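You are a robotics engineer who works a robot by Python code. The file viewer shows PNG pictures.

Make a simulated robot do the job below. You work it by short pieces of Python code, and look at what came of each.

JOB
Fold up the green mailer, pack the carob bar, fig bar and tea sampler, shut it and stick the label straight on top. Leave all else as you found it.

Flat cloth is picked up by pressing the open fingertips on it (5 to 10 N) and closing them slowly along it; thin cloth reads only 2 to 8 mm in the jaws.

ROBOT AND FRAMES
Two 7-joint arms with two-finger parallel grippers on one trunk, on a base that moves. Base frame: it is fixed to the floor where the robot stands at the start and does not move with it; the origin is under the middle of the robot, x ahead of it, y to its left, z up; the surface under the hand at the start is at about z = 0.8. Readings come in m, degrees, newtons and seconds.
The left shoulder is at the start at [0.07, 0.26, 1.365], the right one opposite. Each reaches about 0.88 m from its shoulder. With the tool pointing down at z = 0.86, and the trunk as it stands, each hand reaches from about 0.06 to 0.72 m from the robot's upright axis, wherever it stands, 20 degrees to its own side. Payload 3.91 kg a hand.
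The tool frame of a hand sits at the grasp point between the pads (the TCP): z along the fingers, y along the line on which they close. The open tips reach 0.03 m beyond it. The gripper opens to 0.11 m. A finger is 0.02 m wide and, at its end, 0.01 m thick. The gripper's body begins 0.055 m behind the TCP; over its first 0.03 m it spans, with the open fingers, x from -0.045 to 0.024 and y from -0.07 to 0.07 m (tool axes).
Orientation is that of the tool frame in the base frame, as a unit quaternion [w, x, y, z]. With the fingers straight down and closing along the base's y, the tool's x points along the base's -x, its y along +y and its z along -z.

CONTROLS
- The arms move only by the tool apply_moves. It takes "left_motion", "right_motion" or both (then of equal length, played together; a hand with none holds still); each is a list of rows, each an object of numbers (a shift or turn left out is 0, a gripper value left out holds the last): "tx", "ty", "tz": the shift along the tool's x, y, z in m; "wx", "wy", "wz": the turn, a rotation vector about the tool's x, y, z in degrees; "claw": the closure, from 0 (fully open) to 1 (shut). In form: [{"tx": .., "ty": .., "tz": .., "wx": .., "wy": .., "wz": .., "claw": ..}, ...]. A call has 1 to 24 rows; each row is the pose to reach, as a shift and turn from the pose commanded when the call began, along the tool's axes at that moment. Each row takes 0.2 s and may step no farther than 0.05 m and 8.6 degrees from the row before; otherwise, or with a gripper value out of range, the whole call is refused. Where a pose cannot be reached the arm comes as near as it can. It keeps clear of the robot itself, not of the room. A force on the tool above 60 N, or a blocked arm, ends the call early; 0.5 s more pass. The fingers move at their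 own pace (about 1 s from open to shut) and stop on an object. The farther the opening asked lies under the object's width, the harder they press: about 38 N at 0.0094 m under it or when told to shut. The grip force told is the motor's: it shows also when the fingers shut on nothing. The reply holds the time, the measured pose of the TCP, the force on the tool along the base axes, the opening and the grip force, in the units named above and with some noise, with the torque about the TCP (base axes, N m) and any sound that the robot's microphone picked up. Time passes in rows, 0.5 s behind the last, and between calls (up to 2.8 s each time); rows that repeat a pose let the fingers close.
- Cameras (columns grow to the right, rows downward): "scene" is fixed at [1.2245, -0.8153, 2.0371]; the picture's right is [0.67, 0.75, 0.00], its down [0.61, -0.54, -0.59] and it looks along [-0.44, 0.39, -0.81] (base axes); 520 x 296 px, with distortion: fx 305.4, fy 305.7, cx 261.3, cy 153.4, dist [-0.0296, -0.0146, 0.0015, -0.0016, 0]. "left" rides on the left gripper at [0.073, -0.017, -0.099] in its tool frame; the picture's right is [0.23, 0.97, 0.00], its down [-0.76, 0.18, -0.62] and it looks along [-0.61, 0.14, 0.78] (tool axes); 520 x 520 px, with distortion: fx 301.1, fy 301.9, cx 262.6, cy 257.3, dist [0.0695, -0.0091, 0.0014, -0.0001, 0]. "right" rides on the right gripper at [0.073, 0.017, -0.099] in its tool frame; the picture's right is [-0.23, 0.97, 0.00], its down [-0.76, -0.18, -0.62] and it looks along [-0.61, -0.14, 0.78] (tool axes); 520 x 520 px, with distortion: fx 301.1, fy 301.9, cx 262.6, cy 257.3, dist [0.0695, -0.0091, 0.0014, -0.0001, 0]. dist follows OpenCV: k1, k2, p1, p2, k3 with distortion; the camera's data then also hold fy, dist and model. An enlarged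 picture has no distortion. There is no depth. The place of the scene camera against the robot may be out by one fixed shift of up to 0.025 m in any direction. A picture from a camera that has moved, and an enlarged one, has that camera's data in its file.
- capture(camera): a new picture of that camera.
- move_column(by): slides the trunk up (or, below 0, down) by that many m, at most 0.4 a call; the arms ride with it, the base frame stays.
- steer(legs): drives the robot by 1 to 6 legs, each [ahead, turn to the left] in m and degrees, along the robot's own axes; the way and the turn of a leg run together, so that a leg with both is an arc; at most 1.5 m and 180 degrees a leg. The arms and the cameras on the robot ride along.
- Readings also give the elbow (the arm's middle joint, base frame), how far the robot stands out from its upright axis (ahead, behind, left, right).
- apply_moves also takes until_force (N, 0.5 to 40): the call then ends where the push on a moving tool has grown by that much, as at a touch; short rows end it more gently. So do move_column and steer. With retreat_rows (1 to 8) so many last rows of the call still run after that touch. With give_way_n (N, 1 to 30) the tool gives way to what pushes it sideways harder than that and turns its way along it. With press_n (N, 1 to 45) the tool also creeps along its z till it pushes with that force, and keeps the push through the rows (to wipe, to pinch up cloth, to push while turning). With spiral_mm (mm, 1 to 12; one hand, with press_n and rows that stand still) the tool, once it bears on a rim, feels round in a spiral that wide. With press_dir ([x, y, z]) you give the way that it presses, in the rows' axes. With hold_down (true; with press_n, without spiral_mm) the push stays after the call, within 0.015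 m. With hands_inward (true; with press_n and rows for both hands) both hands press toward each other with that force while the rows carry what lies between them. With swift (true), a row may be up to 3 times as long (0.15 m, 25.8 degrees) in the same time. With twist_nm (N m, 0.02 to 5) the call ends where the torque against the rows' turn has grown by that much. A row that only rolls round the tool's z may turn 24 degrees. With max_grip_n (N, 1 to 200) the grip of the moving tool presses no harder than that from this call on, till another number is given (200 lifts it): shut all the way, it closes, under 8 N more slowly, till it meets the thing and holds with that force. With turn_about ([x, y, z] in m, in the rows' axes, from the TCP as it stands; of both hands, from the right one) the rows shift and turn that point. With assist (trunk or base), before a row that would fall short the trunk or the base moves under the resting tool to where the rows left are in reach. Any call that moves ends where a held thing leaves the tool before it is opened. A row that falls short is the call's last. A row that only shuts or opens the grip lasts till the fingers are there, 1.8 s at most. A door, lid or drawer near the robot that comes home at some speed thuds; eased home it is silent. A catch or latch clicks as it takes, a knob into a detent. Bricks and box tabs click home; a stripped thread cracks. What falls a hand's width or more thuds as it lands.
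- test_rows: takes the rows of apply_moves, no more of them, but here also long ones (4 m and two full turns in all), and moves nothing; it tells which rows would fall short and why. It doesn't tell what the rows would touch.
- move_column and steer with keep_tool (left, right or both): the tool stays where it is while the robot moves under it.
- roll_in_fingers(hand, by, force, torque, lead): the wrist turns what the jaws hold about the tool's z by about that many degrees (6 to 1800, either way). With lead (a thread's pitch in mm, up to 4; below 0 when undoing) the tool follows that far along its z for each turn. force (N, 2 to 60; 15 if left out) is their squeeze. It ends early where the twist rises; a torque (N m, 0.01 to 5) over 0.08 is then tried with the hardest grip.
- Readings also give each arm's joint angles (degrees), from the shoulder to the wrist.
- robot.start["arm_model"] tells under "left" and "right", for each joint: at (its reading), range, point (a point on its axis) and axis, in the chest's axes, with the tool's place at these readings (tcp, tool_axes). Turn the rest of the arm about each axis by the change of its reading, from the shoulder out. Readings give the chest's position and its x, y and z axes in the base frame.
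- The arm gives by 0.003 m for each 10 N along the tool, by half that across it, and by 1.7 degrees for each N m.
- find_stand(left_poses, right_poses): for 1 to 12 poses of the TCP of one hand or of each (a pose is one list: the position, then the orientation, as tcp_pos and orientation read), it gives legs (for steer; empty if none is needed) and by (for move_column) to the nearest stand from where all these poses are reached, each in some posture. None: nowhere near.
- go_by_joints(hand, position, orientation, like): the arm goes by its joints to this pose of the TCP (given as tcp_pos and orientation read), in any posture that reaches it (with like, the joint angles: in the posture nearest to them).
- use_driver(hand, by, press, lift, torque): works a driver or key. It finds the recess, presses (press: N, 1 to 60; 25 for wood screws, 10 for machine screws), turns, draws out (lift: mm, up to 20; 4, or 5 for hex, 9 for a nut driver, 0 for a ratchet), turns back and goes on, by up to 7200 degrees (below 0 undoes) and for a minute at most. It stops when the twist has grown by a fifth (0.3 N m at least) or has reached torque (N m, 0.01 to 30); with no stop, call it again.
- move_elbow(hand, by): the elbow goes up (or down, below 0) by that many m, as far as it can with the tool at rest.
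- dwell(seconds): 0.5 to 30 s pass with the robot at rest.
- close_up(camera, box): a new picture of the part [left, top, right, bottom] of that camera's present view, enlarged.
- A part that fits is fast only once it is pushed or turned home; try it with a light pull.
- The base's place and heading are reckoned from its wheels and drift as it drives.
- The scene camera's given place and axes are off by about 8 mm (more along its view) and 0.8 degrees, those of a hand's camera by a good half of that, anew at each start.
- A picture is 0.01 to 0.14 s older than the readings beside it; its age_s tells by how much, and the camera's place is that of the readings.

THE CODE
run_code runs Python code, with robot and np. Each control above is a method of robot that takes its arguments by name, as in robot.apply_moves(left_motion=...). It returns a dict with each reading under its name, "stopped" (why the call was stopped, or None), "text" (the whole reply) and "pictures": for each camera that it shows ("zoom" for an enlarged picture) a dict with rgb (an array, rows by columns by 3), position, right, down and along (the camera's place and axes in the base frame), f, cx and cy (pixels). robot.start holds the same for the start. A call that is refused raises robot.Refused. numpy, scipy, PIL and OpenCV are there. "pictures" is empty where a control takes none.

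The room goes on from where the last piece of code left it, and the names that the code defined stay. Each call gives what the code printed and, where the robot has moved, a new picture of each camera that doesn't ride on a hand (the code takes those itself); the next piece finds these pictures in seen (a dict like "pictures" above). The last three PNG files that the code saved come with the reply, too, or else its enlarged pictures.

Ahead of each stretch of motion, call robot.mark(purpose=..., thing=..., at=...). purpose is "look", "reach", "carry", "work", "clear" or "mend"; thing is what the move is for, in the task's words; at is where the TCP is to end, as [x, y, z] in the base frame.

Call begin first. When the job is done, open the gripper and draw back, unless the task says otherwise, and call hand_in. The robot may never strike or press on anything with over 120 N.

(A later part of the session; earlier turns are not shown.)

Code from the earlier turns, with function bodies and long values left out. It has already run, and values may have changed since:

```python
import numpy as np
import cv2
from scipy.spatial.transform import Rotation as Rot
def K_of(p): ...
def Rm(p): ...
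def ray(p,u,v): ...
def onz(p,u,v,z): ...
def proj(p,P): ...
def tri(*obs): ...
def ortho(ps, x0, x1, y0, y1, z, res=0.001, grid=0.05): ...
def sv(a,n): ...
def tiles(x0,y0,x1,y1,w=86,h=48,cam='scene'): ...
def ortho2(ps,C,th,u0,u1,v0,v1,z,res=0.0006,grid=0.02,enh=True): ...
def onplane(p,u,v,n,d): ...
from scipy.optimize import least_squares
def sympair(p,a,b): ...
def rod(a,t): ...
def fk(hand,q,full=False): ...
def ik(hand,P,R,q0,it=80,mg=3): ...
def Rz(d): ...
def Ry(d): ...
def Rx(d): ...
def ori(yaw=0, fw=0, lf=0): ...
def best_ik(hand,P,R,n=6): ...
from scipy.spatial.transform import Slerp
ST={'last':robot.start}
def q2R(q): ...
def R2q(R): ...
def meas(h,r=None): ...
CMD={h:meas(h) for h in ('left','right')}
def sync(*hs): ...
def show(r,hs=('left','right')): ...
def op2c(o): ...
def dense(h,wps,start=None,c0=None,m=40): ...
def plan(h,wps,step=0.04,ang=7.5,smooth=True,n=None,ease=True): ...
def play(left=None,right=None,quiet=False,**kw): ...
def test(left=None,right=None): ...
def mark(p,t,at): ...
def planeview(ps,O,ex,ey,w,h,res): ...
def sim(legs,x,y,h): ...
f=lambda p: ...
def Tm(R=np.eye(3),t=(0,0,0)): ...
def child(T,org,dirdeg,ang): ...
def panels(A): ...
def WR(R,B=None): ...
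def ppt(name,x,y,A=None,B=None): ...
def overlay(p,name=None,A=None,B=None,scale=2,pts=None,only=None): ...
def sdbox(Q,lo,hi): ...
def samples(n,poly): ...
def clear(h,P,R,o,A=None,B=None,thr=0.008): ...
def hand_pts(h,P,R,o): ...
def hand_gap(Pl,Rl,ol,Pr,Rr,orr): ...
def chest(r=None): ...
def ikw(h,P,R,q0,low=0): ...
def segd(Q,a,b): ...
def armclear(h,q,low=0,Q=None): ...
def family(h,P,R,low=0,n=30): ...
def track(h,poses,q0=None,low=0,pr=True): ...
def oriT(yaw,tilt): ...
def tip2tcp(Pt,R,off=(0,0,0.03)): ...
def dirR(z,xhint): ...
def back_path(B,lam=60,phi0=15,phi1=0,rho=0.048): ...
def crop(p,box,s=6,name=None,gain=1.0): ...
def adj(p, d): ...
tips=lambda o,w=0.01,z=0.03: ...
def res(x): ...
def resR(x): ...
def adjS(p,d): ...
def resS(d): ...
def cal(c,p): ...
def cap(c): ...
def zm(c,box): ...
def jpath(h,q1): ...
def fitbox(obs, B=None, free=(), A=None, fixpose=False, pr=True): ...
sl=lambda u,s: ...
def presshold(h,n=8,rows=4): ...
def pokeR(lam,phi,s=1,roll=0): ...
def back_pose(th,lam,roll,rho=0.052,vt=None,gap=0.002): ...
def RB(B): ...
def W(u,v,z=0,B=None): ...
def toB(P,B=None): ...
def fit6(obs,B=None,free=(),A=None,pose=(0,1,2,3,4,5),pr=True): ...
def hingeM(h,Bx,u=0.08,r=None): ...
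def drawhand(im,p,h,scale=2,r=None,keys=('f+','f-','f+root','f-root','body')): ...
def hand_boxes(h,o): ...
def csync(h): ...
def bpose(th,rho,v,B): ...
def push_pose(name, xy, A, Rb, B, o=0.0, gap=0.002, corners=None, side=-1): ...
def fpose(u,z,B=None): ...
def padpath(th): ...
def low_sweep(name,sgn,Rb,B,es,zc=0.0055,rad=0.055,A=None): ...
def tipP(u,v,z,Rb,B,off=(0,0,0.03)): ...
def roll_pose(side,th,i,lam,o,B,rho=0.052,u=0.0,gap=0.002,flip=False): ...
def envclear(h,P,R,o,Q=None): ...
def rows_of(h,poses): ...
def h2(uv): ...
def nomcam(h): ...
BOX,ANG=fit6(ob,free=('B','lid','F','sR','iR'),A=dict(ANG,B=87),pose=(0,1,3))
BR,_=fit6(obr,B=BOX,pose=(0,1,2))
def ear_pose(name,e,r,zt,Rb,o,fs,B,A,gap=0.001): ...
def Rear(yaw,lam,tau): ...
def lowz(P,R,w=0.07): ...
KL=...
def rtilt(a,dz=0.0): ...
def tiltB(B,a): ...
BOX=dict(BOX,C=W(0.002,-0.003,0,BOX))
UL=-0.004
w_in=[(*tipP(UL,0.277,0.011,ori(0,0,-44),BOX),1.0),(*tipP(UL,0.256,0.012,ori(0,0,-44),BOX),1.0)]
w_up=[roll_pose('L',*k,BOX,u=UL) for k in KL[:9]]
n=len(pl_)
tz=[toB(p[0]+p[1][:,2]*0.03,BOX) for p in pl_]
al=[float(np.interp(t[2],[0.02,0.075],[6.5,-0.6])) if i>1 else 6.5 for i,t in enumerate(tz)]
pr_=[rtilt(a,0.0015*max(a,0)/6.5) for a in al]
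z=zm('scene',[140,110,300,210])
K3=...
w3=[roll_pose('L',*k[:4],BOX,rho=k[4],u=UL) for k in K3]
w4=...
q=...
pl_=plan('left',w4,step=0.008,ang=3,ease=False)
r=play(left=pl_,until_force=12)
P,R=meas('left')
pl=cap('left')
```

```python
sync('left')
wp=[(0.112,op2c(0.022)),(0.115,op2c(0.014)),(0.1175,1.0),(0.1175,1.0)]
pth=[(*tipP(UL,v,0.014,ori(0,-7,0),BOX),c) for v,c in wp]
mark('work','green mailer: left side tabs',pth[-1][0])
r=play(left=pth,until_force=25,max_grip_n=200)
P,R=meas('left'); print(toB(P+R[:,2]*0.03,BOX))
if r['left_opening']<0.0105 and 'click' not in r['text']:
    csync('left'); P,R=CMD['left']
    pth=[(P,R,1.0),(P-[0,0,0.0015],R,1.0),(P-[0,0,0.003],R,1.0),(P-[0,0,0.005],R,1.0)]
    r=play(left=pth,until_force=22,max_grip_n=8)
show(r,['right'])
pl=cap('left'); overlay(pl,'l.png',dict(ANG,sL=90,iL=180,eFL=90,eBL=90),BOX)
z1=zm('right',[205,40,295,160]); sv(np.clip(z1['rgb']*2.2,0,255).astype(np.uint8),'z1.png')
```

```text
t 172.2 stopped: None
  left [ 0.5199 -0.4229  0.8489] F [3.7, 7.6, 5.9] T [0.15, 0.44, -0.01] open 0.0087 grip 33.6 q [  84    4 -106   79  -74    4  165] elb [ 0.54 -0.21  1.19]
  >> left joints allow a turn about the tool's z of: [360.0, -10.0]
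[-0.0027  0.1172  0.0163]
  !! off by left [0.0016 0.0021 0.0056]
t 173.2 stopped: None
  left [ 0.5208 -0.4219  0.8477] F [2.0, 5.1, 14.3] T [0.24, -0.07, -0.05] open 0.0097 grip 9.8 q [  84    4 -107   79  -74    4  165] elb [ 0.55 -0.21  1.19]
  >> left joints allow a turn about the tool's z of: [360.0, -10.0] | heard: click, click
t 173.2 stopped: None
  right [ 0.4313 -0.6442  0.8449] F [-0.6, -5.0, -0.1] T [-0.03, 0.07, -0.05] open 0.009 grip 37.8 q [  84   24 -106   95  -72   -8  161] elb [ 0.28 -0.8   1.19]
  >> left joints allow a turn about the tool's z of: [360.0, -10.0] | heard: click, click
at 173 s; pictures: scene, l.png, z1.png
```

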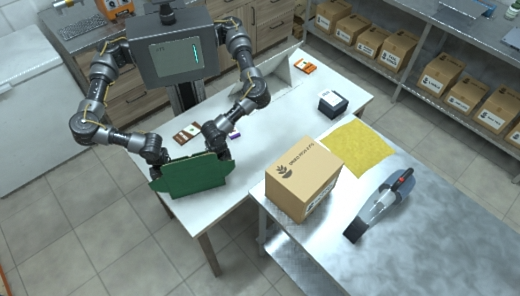

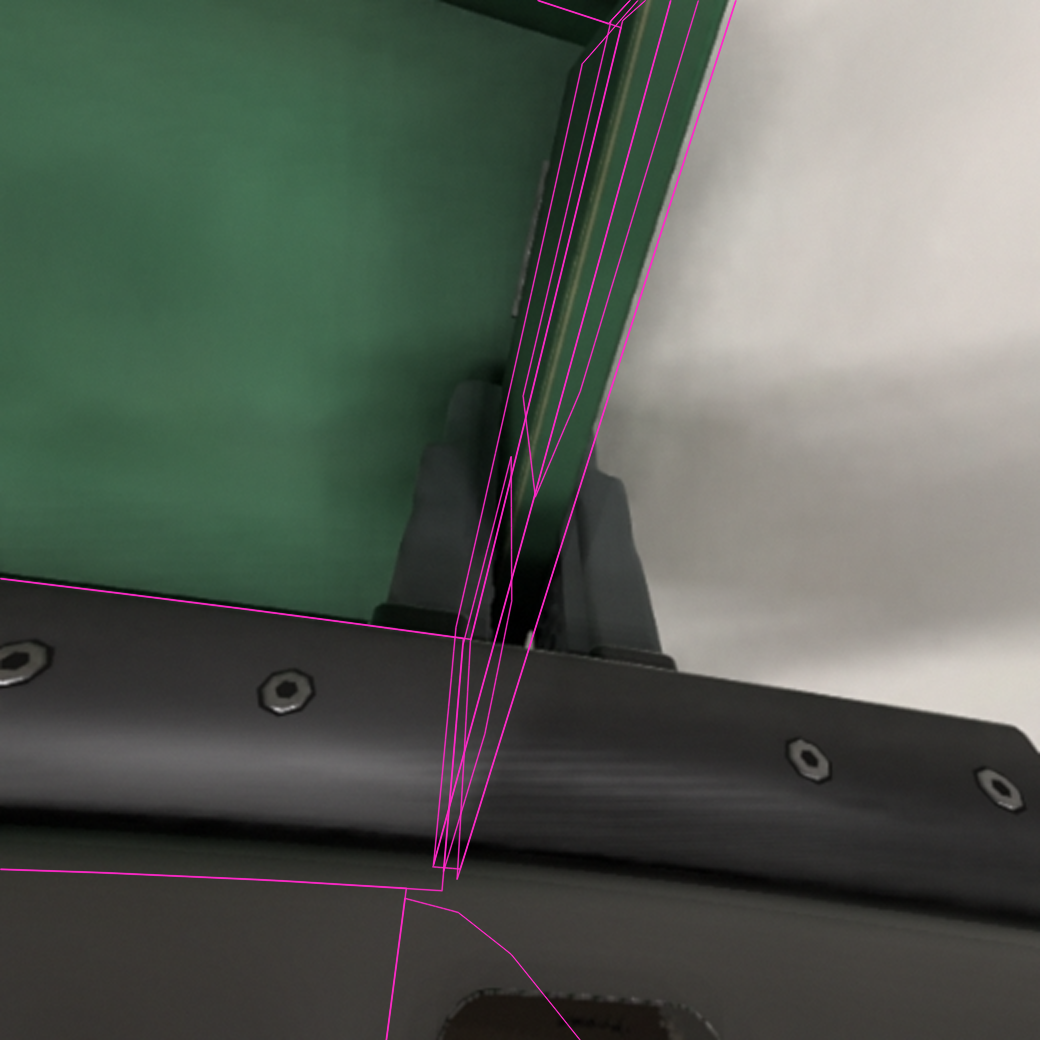

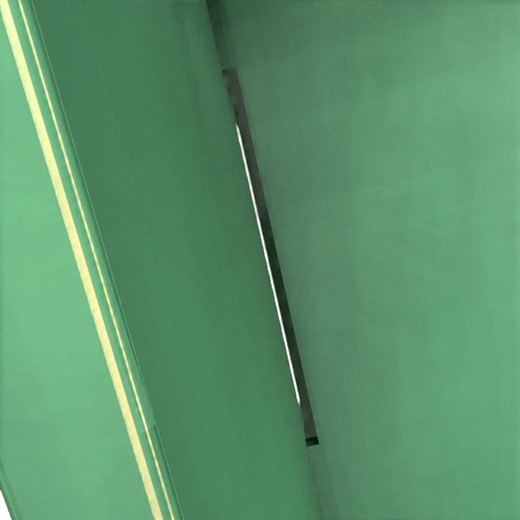

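```python
ANG.update(sL=90,iL=180,eFL=90,eBL=90)
zc=zm('scene',[168,115,212,150]); sv(cv2.resize(zc['rgb'],None,fx=2,fy=2,interpolation=cv2.INTER_CUBIC),'a.png')
zt=zm('scene',[286,52,326,82]); sv(cv2.resize(zt['rgb'],None,fx=2,fy=2,interpolation=cv2.INTER_CUBIC),'b.png')
zp=zm('scene',[310,82,356,124]); sv(cv2.resize(zp['rgb'],None,fx=2,fy=2,interpolation=cv2.INTER_CUBIC),'c.png')
z0=zm('scene',[140,110,300,210])
print(zc['rgb'].shape,zt['rgb'].shape,zp['rgb'].shape)
```

```text
(295, 520, 3) (295, 520, 3) (295, 520, 3)
at 173 s; pictures: a.png, b.png, c.png
```

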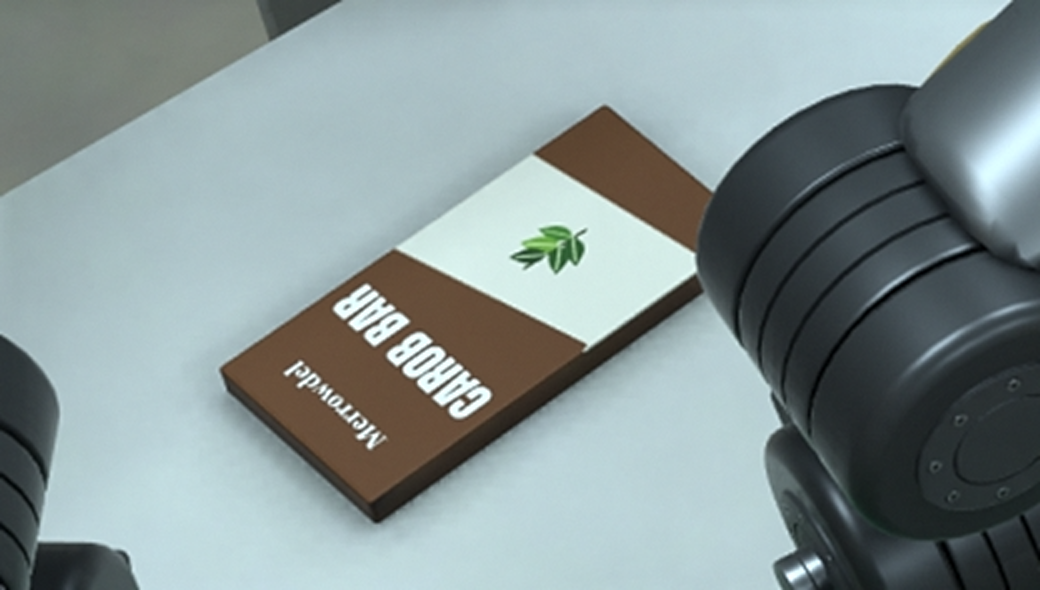

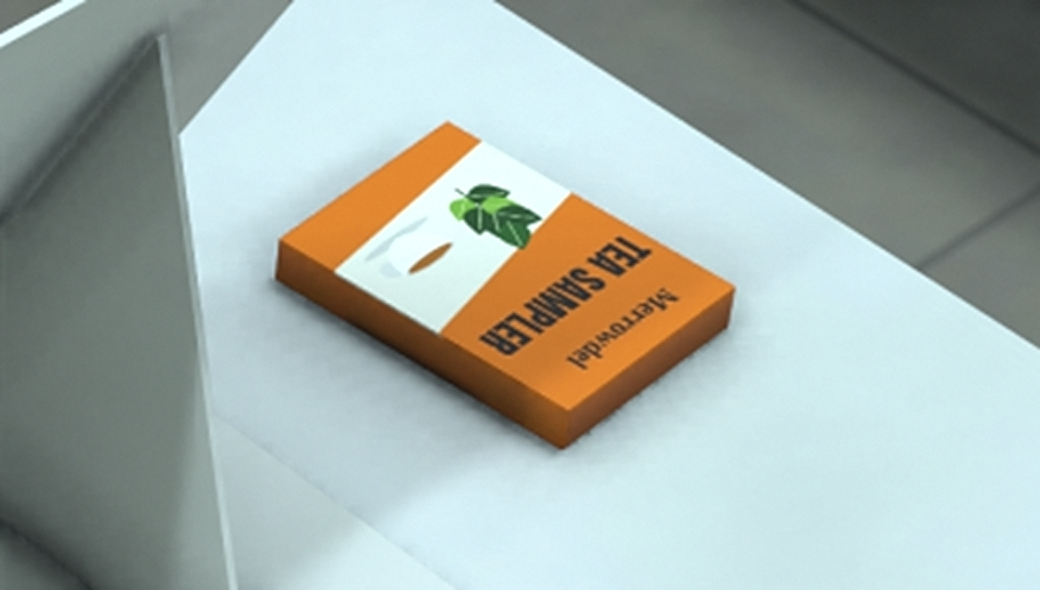

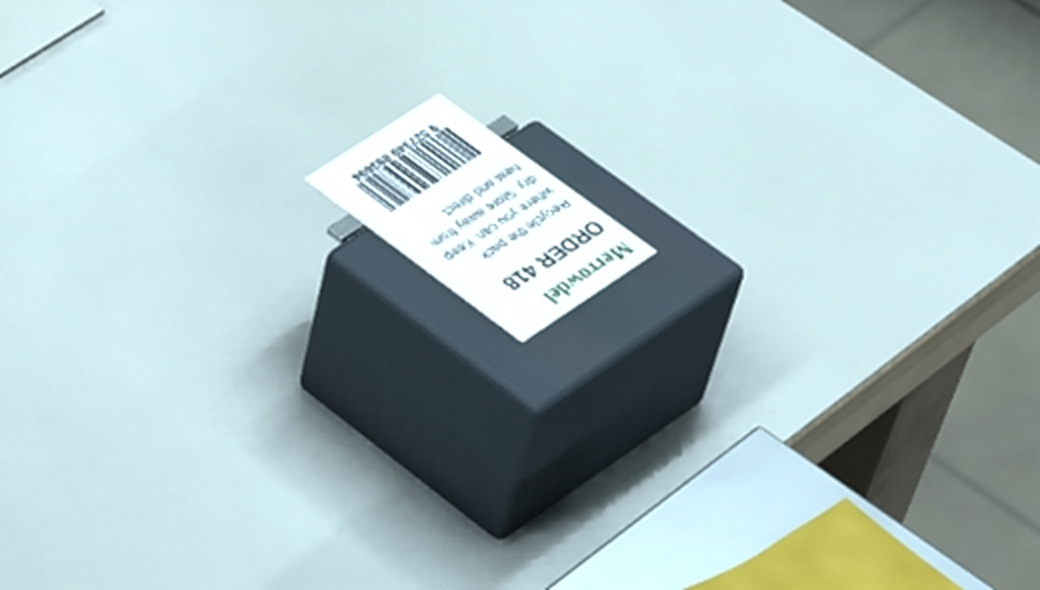

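```python
ZT=0.8005
def cub(x,sx,sy,t,z0=None): return np.array([x[0],x[1],(ZT if z0 is None else z0)+t*x[5]])+Rz(x[2])@np.array([sx*x[3]/2,sy*x[4]/2,0])
def fitcub(obs,x0,free=(0,1,2,3,4,5),z0=None):
    x0=np.array(x0,float); free=list(free)
    def un(y): x=x0.copy(); x[free]=y; return x
    f=lambda y:np.ravel([proj(p,cub(un(y),*c,z0=z0))[0]-h2(uv) for p,c,uv in obs])
    s=least_squares(f,x0[free],x_scale=np.array([.01,.01,3,.01,.01,.01])[free]); x=un(s.x); print(np.round(x,4),'res',np.round(s.fun,1)); return x
def drawcub(im,p,x,scale=2,z0=None,col=(255,255,0)):
    for t in (0,1):
        c=[cub(x,a,b,t,z0) for a,b in ((1,1),(1,-1),(-1,-1),(-1,1),(1,1))]
        for a,b in zip(c[:-1],c[1:]):
            uv=(proj(p,np.array([a+(b-a)*s for s in np.linspace(0,1,8)]))+.5)*scale-.5
            for m,n in zip(uv[:-1],uv[1:]):
                if max(abs(m).max(),abs(n).max())<5000: cv2.line(im,tuple(int(k*8) for k in m),tuple(int(k*8) for k in n),col,1,cv2.LINE_AA,3)
    return im
# carob: local x = long axis (toward +y)
CAR=fitcub([(zc,(1,1,1),(605,104)),(zc,(-1,1,1),(220,370)),(zc,(-1,-1,1),(372,503)),(zc,(-1,-1,0),(378,523)),(zc,(-1,1,0),(226,390)),(z0,(1,-1,1),(427,112))],[0.235,-0.415,90,0.15,0.08,0.012])
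FIG=fitcub([(z0,(-1,1,1),(584,64)),(z0,(1,1,1),(642,142)),(z0,(1,-1,1),(588,168)),(z0,(-1,-1,1),(530,86)),(z0,(1,-1,0),(589,178)),(z0,(1,1,0),(642,152))],[0.365,-0.238,-10,0.115,0.055,0.02])
TEA=fitcub([(zt,(-1,1,1),(448,121)),(zt,(1,1,1),(736,288)),(zt,(1,-1,1),(567,410)),(zt,(-1,-1,1),(279,239)),(zt,(1,-1,0),(562,450)),(zt,(1,1,0),(728,326)),(zt,(-1,-1,0),(276,277))],[0.255,0.42,0,0.125,0.08,0.025])
PRN=fitcub([(zp,(-1,1,1),(536,118)),(zp,(1,1,1),(746,271)),(zp,(1,-1,1),(539,413)),(zp,(-1,-1,1),(328,255)),(zp,(1,-1,0),(501,543)),(zp,(1,1,0),(702,402)),(zp,(-1,-1,0),(300,385))],[0.6,0.27,0,0.12,0.12,0.09])
LAB=fitcub([(zp,(-1,1,1),(440,93)),(zp,(1,1,1),(658,252)),(zp,(1,-1,1),(523,343)),(zp,(-1,-1,1),(303,179))],[0.57,0.27,0,0.114,0.075,PRN[5]+0.001],free=(0,1,2,3,4))
```

```text
[ 0.2299 -0.413  95.3806  0.149   0.0741  0.0094] res [-0.3 -0.1  0.1 -0.1 -0.5  0.7 -0.1  0.2  0.8 -0.4  0.1 -0.8]
[ 0.3583 -0.2343 -9.4541  0.1077  0.0535  0.0138] res [-0.3 -0.3 -0.1  0.2 -0.2 -0.2  0.2  0.4 -0.1 -0.3  0.4  0.2]
[0.2508 0.4291 4.4456 0.1189 0.0836 0.0152] res [ 0.1  0.3 -0.2 -0.3  0.3  0.3  0.2 -0.3 -0.3 -0.3  0.2  0.1 -0.4  0.1]
[ 0.6026  0.2783 -1.2905  0.1078  0.1166  0.072 ] res [-0.3  0.8  0.1 -0.3 -0.4 -0.1  0.  -0.6  0.2 -0.1  0.5 -0.  -0.2  0.3]
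[ 0.5719  0.2802 -1.4242  0.1143  0.0762  0.073 ] res [-0.3  0.   0.3 -0.1 -0.3  0.1  0.3 -0.1]
at 173 s; pictures: none, as the robot has not moved
```

```python
def PT(x,y,z): return np.array([x,y,z],float)
qL=np.array(ST['last']['left_joint angles']); qR=np.array(ST['last']['right_joint angles'])
def trk(h,wps,q0=None,start=None,low=0):
    Ps,Rs,cs=dense(h,wps,start=start); out=[]
    for i in range(len(Ps)-1):
        sl_=Slerp([0,1],Rot.from_matrix(np.array([Rs[i],Rs[i+1]])))
        for t in np.linspace(0,1,9)[1:]: out.append((Ps[i]+(Ps[i+1]-Ps[i])*t,sl_(t).as_matrix()))
    return track(h,out,q0,low)
print('left fig 350'); trk('left',[(PT(FIG[0],FIG[1],0.93),ori(-9.5)),(PT(FIG[0],FIG[1],0.832),ori(-9.5))])
print('left fig 170'); q=trk('left',[(PT(0.44,-0.33,0.95),ori(-100)),(PT(FIG[0],FIG[1],0.93),ori(170.5)),(PT(FIG[0],FIG[1],0.832),ori(170.5))])
print('left box 247'); q=trk('left',[(W(0,0,0.045),ori(247.5))],q,start=(PT(FIG[0],FIG[1],0.832),ori(170.5)))
print('right carob'); q=trk('right',[(PT(0.33,-0.53,0.95),ori(40)),(PT(CAR[0],CAR[1],0.832),ori(95.4))])
print('right box'); q=trk('right',[(W(0,0,0.032),ori(67.5))],q,start=(PT(CAR[0],CAR[1],0.832),ori(95.4)))
print('right fig'); q2=trk('right',[(PT(FIG[0],FIG[1],0.832),ori(-9.5))],q,start=(W(0,0,0.032),ori(67.5)))
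q2=trk('right',[(PT(FIG[0],FIG[1],0.832),ori(170.5))],q,start=(W(0,0,0.032),ori(67.5)))
for low in (0,-0.19):
  for yw in (4.4,184.4):
    print('tea',yw,low); family('left',PT(TEA[0],TEA[1],0.833),ori(yw),low)
```

```text
left fig 350
   end q [ 42  43 -73 129 -81 -33 169] err 0.1335 clr 0.013 elb [0.48 0.07 1.02]
left fig 170
   end q [  96    3 -144  137  -44  -32   41] err 0.0305 clr 0.090 elb [ 0.55 -0.21  1.25]
left box 247
   end q [  94  -17 -129   72  -52   16   93] err 0.0001 clr 0.108 elb [ 0.47 -0.33  1.24]
right carob
   end q [  77   -9 -116  132  -81  -25  114] err 0.0000 clr 0.244 elb [ 0.36 -0.6   1.14]
right box
   end q [  83    6 -108   85  -71   -5   79] err 0.0000 clr 0.226 elb [ 0.34 -0.7   1.18]
right fig
   end q [ 64 -20 -95  80 -81 -21 169] err 0.0579 clr 0.173 elb [ 0.34 -0.52  1.08]
   end q [ 69 -20 -99  90 -81 -20   6] err 0.0390 clr 0.155 elb [ 0.35 -0.52  1.11]
tea 4.4 0
    [ 109  138 -108   76  -81  -12   56] [0.08 0.28 1.14] clr 0.060
    [  87  131 -123   83  -55    6   70] [0.1  0.3  1.23] clr 0.056
    [113  82 105  83  52   7 130] [0.37 0.27 1.24] clr 0.036
    [-61  98 -79  83  51   8 129] [0.36 0.28 1.24] clr 0.036
    [-38  98 -97  84  45  10 126] [0.35 0.28 1.25] clr 0.039
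    [150  82  78  85  43  11 125] [0.35 0.28 1.26] clr 0.040
    [  -4  100 -120   86   35   14  120] [0.33 0.29 1.28] clr 0.042
    [  52  116 -137   88   -8   18   96] [0.22 0.31 1.31] clr 0.043
tea 184.4 0
    [ 108  138 -109   76  -80  -11 -124] [0.08 0.28 1.14] clr 0.060
    [ 89  80 122  82  59   4 -46] [0.38 0.27 1.22] clr 0.031
    [115  82 104  83  52   8 -50] [0.37 0.27 1.24] clr 0.036
    [  85  130 -125   83  -52    8 -108] [0.11 0.3  1.24] clr 0.054
    [-62  98 -78  83  51   8 -51] [0.36 0.28 1.24] clr 0.036
    [ -27   98 -105   85   43   11  -55] [0.35 0.28 1.26] clr 0.040
    [167  81  65  85  38  13 -58] [0.34 0.29 1.27] clr 0.041
    [   5  101 -126   86   31   15  -62] [0.32 0.29 1.28] clr 0.043
    [  54  117 -136   88  -11   18  -85] [0.21 0.31 1.3 ] clr 0.043
tea 4.4 -0.19
    [  -1   32  112   47   42  -74 -123] [0.27 0.15 1.12] clr -0.051
    [-25  30  97  41 -54 -64 -18] [0.16 0.19 1.14] clr 0.050
    [-44  45  40  39 -58  -9  32] [0.16 0.26 1.23] clr 0.060
    [ 135  134 -144   40  -56   -6   36] [0.16 0.26 1.23] clr 0.060
    [  -3   67 -136   46   45    7  148] [0.3  0.26 1.26] clr 0.043
    [166 110  70  50  34  14 134] [0.29 0.27 1.28] clr 0.045
    [145 109 111  54  16  19 116] [0.26 0.29 1.3 ] clr 0.043
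    [-51  67 -31  55  -5  21  95] [0.23 0.29 1.3 ] clr 0.038
    [131 112 143  55  -2  21  99] [0.23 0.29 1.3 ] clr 0.039
tea 184.4 -0.19
    [  0  35 116  45  48 -71  49] [0.28 0.16 1.13] clr -0.049
    [  4  47 144  36  62 -44  19] [0.3  0.2  1.18] clr -0.005
    [ -41   43   50   37  -61  -18 -156] [0.16 0.25 1.21] clr 0.060
    [ 135  134 -144   40  -56   -6 -144] [0.16 0.26 1.23] clr 0.060
    [  -2   66 -140   46   47    6  -30] [0.3  0.26 1.26] clr 0.043
    [163 109  77  51  31  16 -49] [0.28 0.28 1.28] clr 0.045
    [-19  71 -98  52  29  16 -51] [0.28 0.28 1.28] clr 0.045
    [-32  72 -74  54  18  19 -62] [0.27 0.28 1.29] clr 0.043
    [131 112 143  55  -2  21 -81] [0.23 0.29 1.3 ] clr 0.039
at 173 s; pictures: none, as the robot has not moved
```

```python
for low in (-0.10,-0.14,-0.18):
    print('=== low',low)
    sL=(meas('left')[0]+[0,0,-low],meas('left')[1]); sR=(meas('right')[0]+[0,0,-low],meas('right')[1])
    print('left fig 350'); trk('left',[(PT(FIG[0],FIG[1],0.93),ori(-9.5)),(PT(FIG[0],FIG[1],0.832),ori(-9.5))],start=sL,low=low)
    print('left fig 170'); q=trk('left',[(PT(0.44,-0.33,0.95),ori(-100)),(PT(FIG[0],FIG[1],0.93),ori(170.5)),(PT(FIG[0],FIG[1],0.832),ori(170.5))],start=sL,low=low)
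    print('left box 247'); q=trk('left',[(W(0,0,0.045),ori(247.5))],q,start=(PT(FIG[0],FIG[1],0.832),ori(170.5)),low=low)
    print('right carob'); q=trk('right',[(PT(0.33,-0.53,0.95),ori(40)),(PT(CAR[0],CAR[1],0.832),ori(95.4))],start=sR,low=low)
    print('right box'); q=trk('right',[(W(0,0,0.032),ori(67.5))],q,start=(PT(CAR[0],CAR[1],0.832),ori(95.4)),low=low)
    print('right fig'); q2=trk('right',[(PT(FIG[0],FIG[1],0.832),ori(-9.5))],q,start=(W(0,0,0.032),ori(67.5)),low=low)
    q2=trk('right',[(PT(FIG[0],FIG[1],0.832),ori(170.5))],q,start=(W(0,0,0.032),ori(67.5)),low=low)
```

```text
=== low -0.1
left fig 350
   end q [ 34  34 -76 116 -81 -47 169] err 0.0916 clr 0.050 elb [0.45 0.03 1.07]
left fig 170
   end q [  70   17 -128  121  -60  -38   23] err 0.0000 clr 0.101 elb [ 0.55 -0.12  1.19]
left box 247
   end q [  70  -16 -109   47  -67   -5   66] err 0.0003 clr 0.150 elb [ 0.45 -0.32  1.21]
right carob
   end q [  66   -5 -125  115  -71  -35   94] err 0.0000 clr 0.252 elb [ 0.33 -0.62  1.16]
right box
   end q [  74    3 -115   72  -61   -7   70] err 0.0000 clr 0.226 elb [ 0.33 -0.68  1.22]
right fig
   end q [ 48 -20 -94  71 -81 -40 164] err 0.0254 clr 0.141 elb [ 0.29 -0.5   1.1 ]
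   end q [ 48 -20 -94  71 -81 -40 -16] err 0.0254 clr 0.141 elb [ 0.29 -0.5   1.1 ]
=== low -0.14
left fig 350
   end q [ 32  31 -77 110 -81 -51 169] err 0.0726 clr 0.062 elb [0.44 0.01 1.09]
left fig 170
   end q [  68   16 -133  114  -50  -38   16] err 0.0000 clr 0.101 elb [ 0.54 -0.12  1.22]
left box 247
   end q [  66  -20 -113   36  -63   -3   60] err 0.0001 clr 0.160 elb [ 0.42 -0.33  1.22]
right carob
   end q [  62   -4 -128  108  -64  -37   85] err 0.0000 clr 0.258 elb [ 0.32 -0.62  1.18]
right box
   end q [  71    0 -119   64  -56   -6   67] err 0.0000 clr 0.226 elb [ 0.33 -0.66  1.23]
right fig
   end q [ 12 -20 -55  70 -32 -93  76] err 0.0009 clr 0.124 elb [ 0.14 -0.44  1.04]
   end q [  12  -20  -55   70  -32  -93 -104] err 0.0009 clr 0.124 elb [ 0.14 -0.44  1.04]
=== low -0.18
left fig 350
   end q [ 31  27 -78 103 -80 -54 168] err 0.0538 clr 0.073 elb [ 0.42 -0.    1.12]
left fig 170
   end q [  67   12 -140  107  -41  -36   12] err 0.0003 clr 0.101 elb [ 0.53 -0.14  1.25]
left box 247
   end q [ 51 -20 -62  18 -56 -45  13] err 0.0003 clr 0.159 elb [ 0.39 -0.32  1.21]
right carob
   end q [  59   -4 -132  101  -57  -37   77] err 0.0000 clr 0.263 elb [ 0.3  -0.62  1.2 ]
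right box
   end q [  67   -3 -123   55  -51   -3   64] err 0.0001 clr 0.226 elb [ 0.33 -0.64  1.25]
right fig
   end q [ 17 -20 -60  58 -42 -82  90] err 0.0002 clr 0.124 elb [ 0.17 -0.45  1.09]
   end q [ 17 -20 -60  58 -42 -82 -90] err 0.0003 clr 0.124 elb [ 0.17 -0.45  1.09]
at 173 s; pictures: none, as the robot has not moved
```

```python
csync('right'); P,R=CMD['right']
mark('work','green mailer: right side tabs',P-[0,0,0.004])
r=play(right=[(P-[0,0,0.002],R,1.0),(P-[0,0,0.004],R,1.0)],max_grip_n=8,until_force=20)
sync()
mark('clear','green mailer',meas('left')[0]+[0,0,0.09])
r=play(left=[(*CMD['left'],op2c(0.03))],right=[(*CMD['right'],op2c(0.03))],max_grip_n=200)
r=robot.move_column(by=0.09); ST['last']=r; sync(); show(r)
pl=cap('left'); overlay(pl,'l.png',ANG,BOX)
pr=cap('right'); overlay(pr,'r.png',ANG,BR)
```

```text
!! off by right [-0.0001 -0.0007  0.0039]
t 173.9 stopped: None
  right [ 0.4313 -0.6441  0.8448] F [-2.1, -6.1, 10.0] T [0.08, 0.13, 0.01] open 0.0095 grip 8.8 q [  84   24 -106   95  -72   -7  161] elb [ 0.28 -0.8   1.19]
  >> right joints allow a turn about the tool's z of: [10.0, -340.0]
  !! off by left [-0.002  -0.0018 -0.0055]
  !! off by right [ 0.0014 -0.0008 -0.0034]
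t 175.1 stopped: None
  left [ 0.5188 -0.4238  0.8422] F [0.2, 0.0, 0.3] T [-0.01, -0.05, 0.01] open 0.0304 grip 0.1 q [  84    4 -107   79  -74    4  165] elb [ 0.54 -0.21  1.18]
  right [ 0.4327 -0.6449  0.8414] F [0.0, 0.4, -0.3] T [0.0, -0.02, -0.02] open 0.0304 grip 0.0 q [  84   24 -106   95  -72   -8  161] elb [ 0.28 -0.8   1.18]
  >> left joints allow a turn about the tool's z of: [360.0, -10.0] | right joints allow a turn about the tool's z of: [10.0, -340.0]
t 176.8 stopped: None
  left [ 0.5193 -0.4233  0.9317] F [-0.3, 0.7, 0.9] T [-0.01, 0.0, 0.0] open 0.0304 grip 0.1 q [  84    4 -107   79  -74    4  165] elb [ 0.54 -0.21  1.27]
  right [ 0.4333 -0.643   0.9295] F [-0.1, 1.1, -1.4] T [0.01, -0.01, 0.0] open 0.0304 grip 0.1 q [  84   24 -107   95  -72   -8  161] elb [ 0.28 -0.8   1.28]
at 177 s; pictures: scene, l.png, r.png
```

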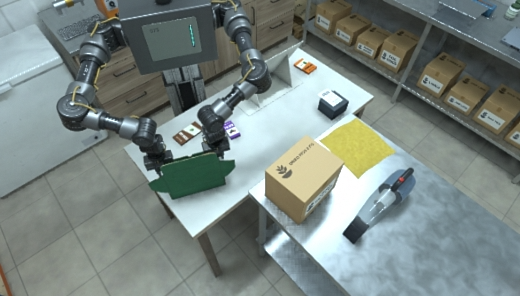

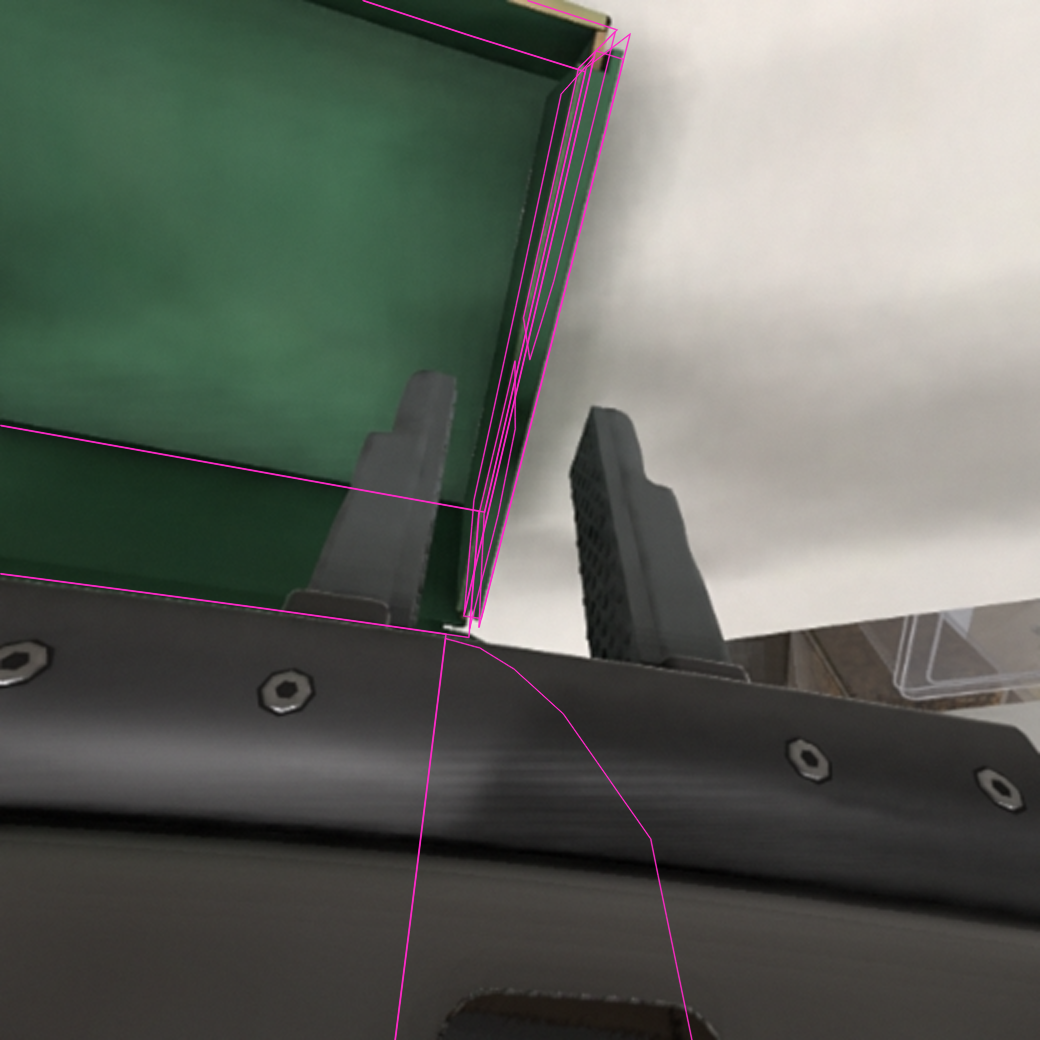

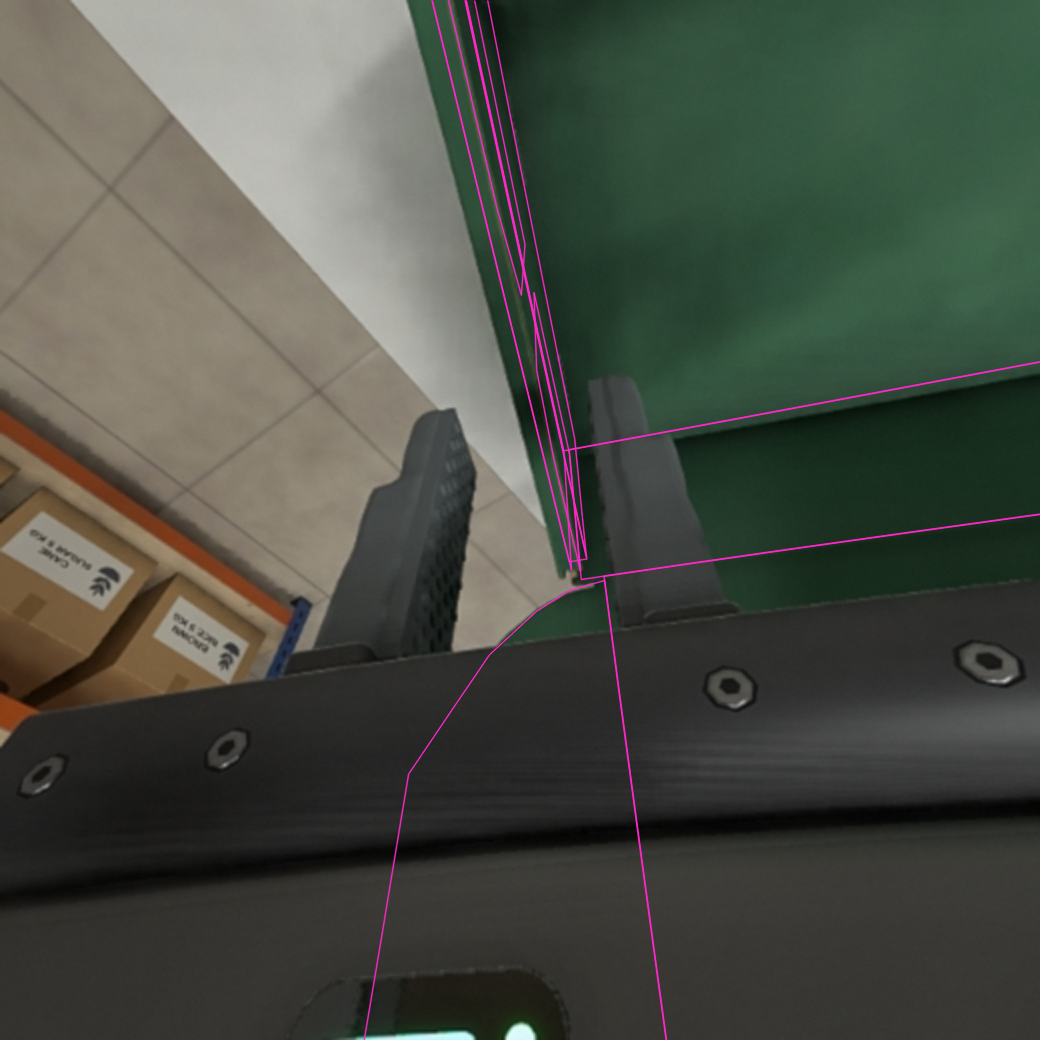

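```python
wR=[(PT(0.345,-0.545,0.935),ori(30),op2c(0.07)),(PT(CAR[0]+0.006,CAR[1]-0.008,0.905),ori(90),op2c(0.10)),(PT(CAR[0],CAR[1],0.885),ori(CAR[2]),op2c(0.10))]
wL=[(PT(0.45,-0.34,0.945),ori(-85),op2c(0.05)),(PT(FIG[0]+0.012,FIG[1]-0.012,0.915),ori(-180),op2c(0.08)),(PT(FIG[0],FIG[1],0.89),ori(FIG[2]+180),op2c(0.08))]
pL=plan('left',wL,ang=8.2); pR=plan('right',wR,n=len(pL),ang=8.2)
print(len(pL),len(pR))
for h,p,B in (('left',pL,BOX),('right',pR,BR)):
    print(h,[c for w in p for c in clear(h,w[0],w[1],0.11*(1-w[2]),ANG,B,0.015)])
test(left=pL,right=pR)
```

```text
22 22
left []
right []
TEST 22 rows: every row is in reach
at 177 s; pictures: scene
```

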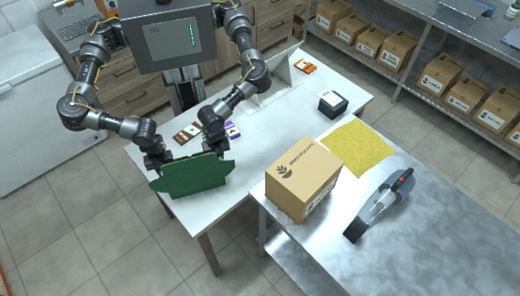

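```python
mark('reach','carob bar',wR[-1][0])
r=play(left=pL,right=pR)
pl=cap('left'); pr=cap('right')
up=lambda p:cv2.resize(p['rgb'],None,fx=2,fy=2,interpolation=cv2.INTER_CUBIC)
sv(drawcub(up(pr),pr,CAR),'r.png'); sv(drawcub(up(pl),pl,FIG),'l.png')
zb=zm('scene',[140,110,300,210]); overlay(zb,'s.png',ANG,BOX)
```

```text
t 182.1 stopped: None
  left [ 0.3577 -0.2345  0.8907] F [-0.2, 0.7, -0.8] T [0.01, -0.02, -0.02] open 0.0793 grip 0.1 q [  78   16 -124  134  -69  -34   39] elb [ 0.56 -0.14  1.23]
  right [ 0.2279 -0.4133  0.8837] F [-0.1, -0.1, 0.1] T [-0.01, 0.0, 0.02] open 0.0999 grip 0.1 q [  76  -10 -124  127  -73  -30  108] elb [ 0.36 -0.6   1.22]
  >> left joints allow a turn about the tool's z of: [210.0, -130.0] | right joints allow a turn about the tool's z of: [60.0, -280.0]
at 182 s; pictures: scene, r.png, l.png, s.png
```

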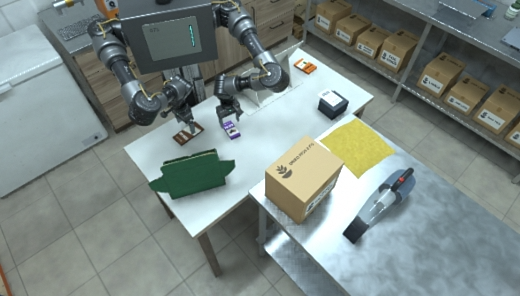

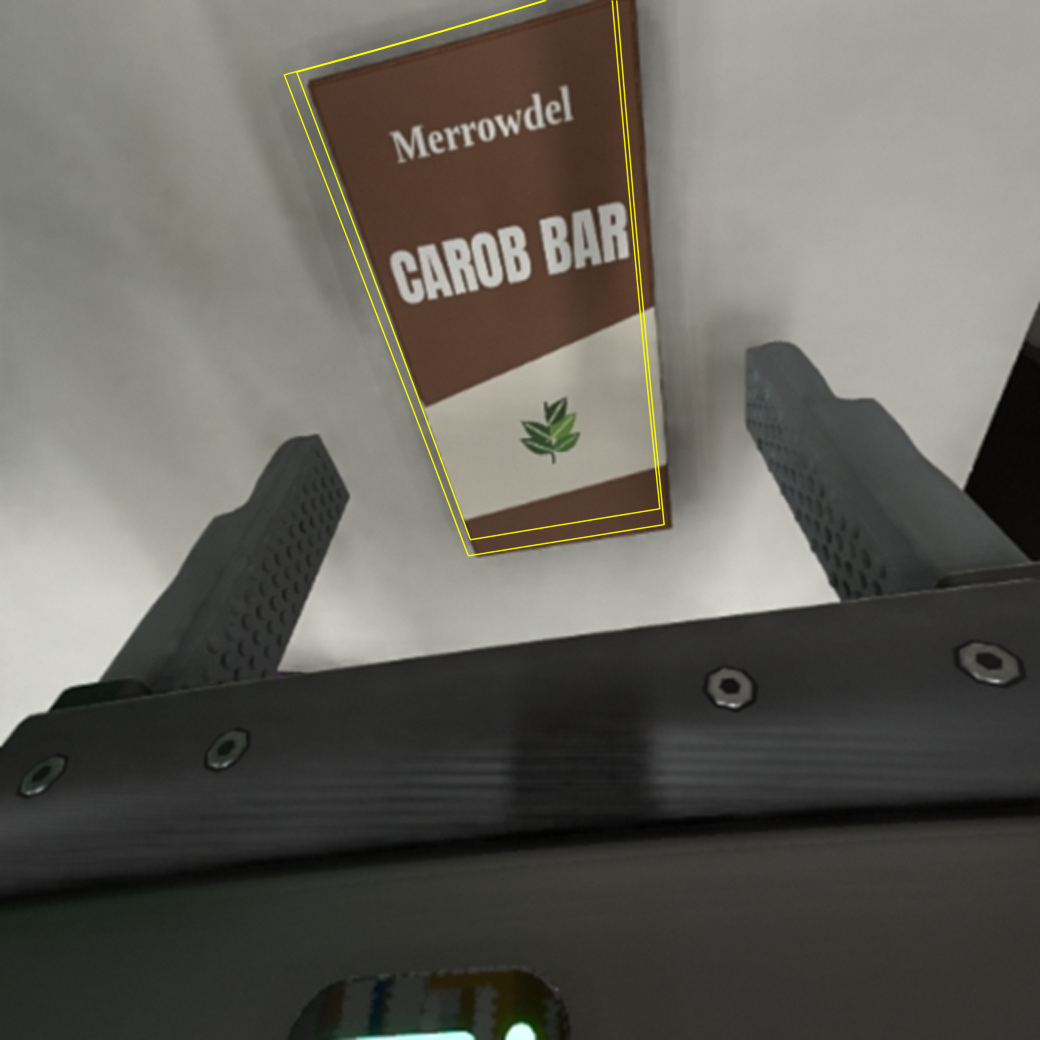

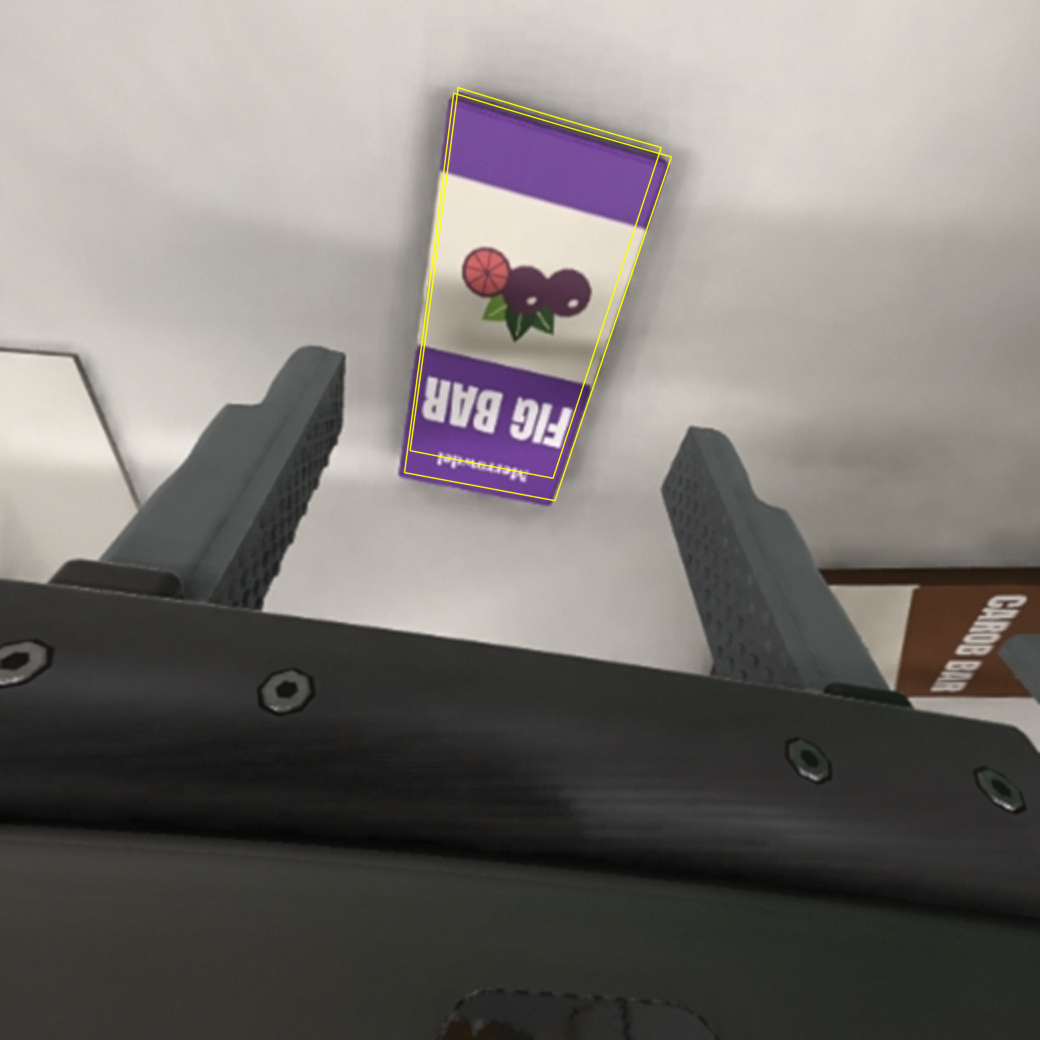

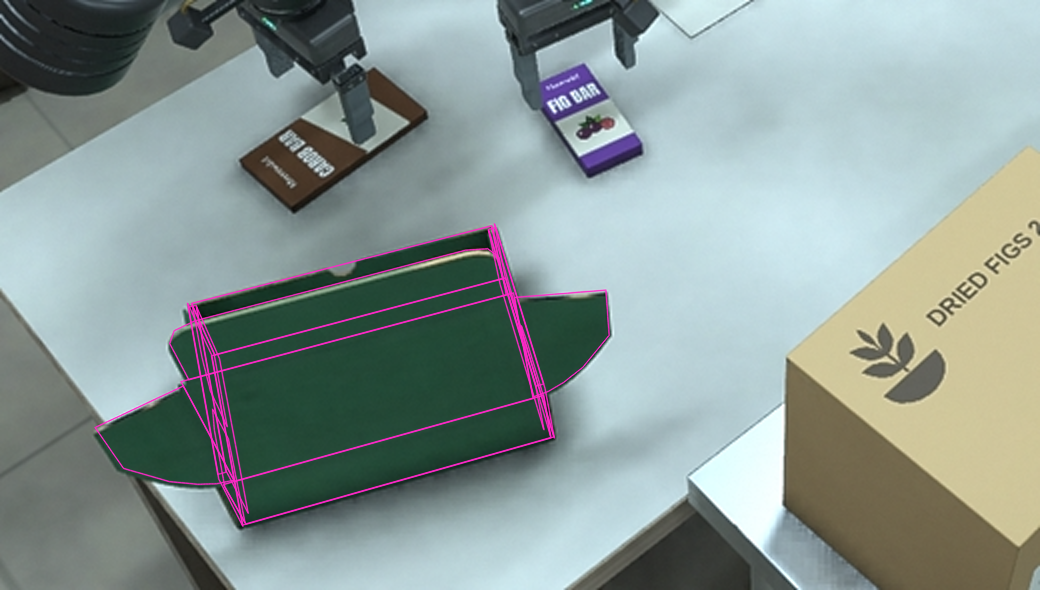

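```python
CARr=fitcub([(pr,(-1,-1,1),(308,82)),(pr,(1,-1,1),(476,554)),(pr,(1,1,1),(672,529))],CAR,free=(0,1,2,5))
FIGl=fitcub([(pl,(1,1,1),(449,98)),(pl,(1,-1,1),(667,162)),(pl,(-1,-1,1),(552,505)),(pl,(-1,1,1),(399,477))],FIG,free=(0,1,2,5))
zr=ZT+CARr[5]-CAR[5]; print('table as right arm reads',zr,' left',ZT+FIGl[5]-FIG[5])
Rg=ori(CARr[2]); Pg=PT(CARr[0],CARr[1],zr+0.0315)
mark('reach','carob bar',Pg)
r=play(right=plan('right',[(Pg+[0,0,0.02],Rg,op2c(0.096)),(Pg+[0,0,0.006],Rg,op2c(0.092))],step=0.025))
r=play(right=[(Pg+[0,0,0.003],Rg,None),(Pg,Rg,None)],until_force=4)
pr=cap('right'); sv(drawcub(up(pr),pr,CARr),'r.png')
zb=zm('scene',[168,115,212,150]); sv(up(zb),'s.png')
```

```text
[ 0.2262 -0.4107 94.704   0.149   0.0741  0.0081] res [ 0.2 -0.2  0.2  1.2 -0.5 -0.9]
[ 0.3574 -0.2332 -9.5707  0.1077  0.0535  0.0156] res [-0.3 -0.1  0.3  0.1 -0.4  0.   0.5 -0.1]
table as right arm reads 0.7992649726986166  left 0.8022181161298878
t 183.6 stopped: None
  right [ 0.2254 -0.4095  0.8373] F [0.1, 0.8, 0.1] T [0.01, -0.02, 0.02] open 0.0921 grip 0.1 q [  69   -9 -127  119  -70  -34  100] elb [ 0.34 -0.6   1.18]
  >> right joints allow a turn about the tool's z of: [70.0, -270.0]
t 184.3 stopped: None
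  right [ 0.2258 -0.4104  0.8323] F [0.8, -0.1, -0.6] T [0.0, 0.0, 0.02] open 0.0921 grip 0.0 q [  69   -8 -127  118  -69  -34   99] elb [ 0.34 -0.61  1.17]
  >> right joints allow a turn about the tool's z of: [70.0, -270.0]
at 184 s; pictures: scene, r.png, s.png
```

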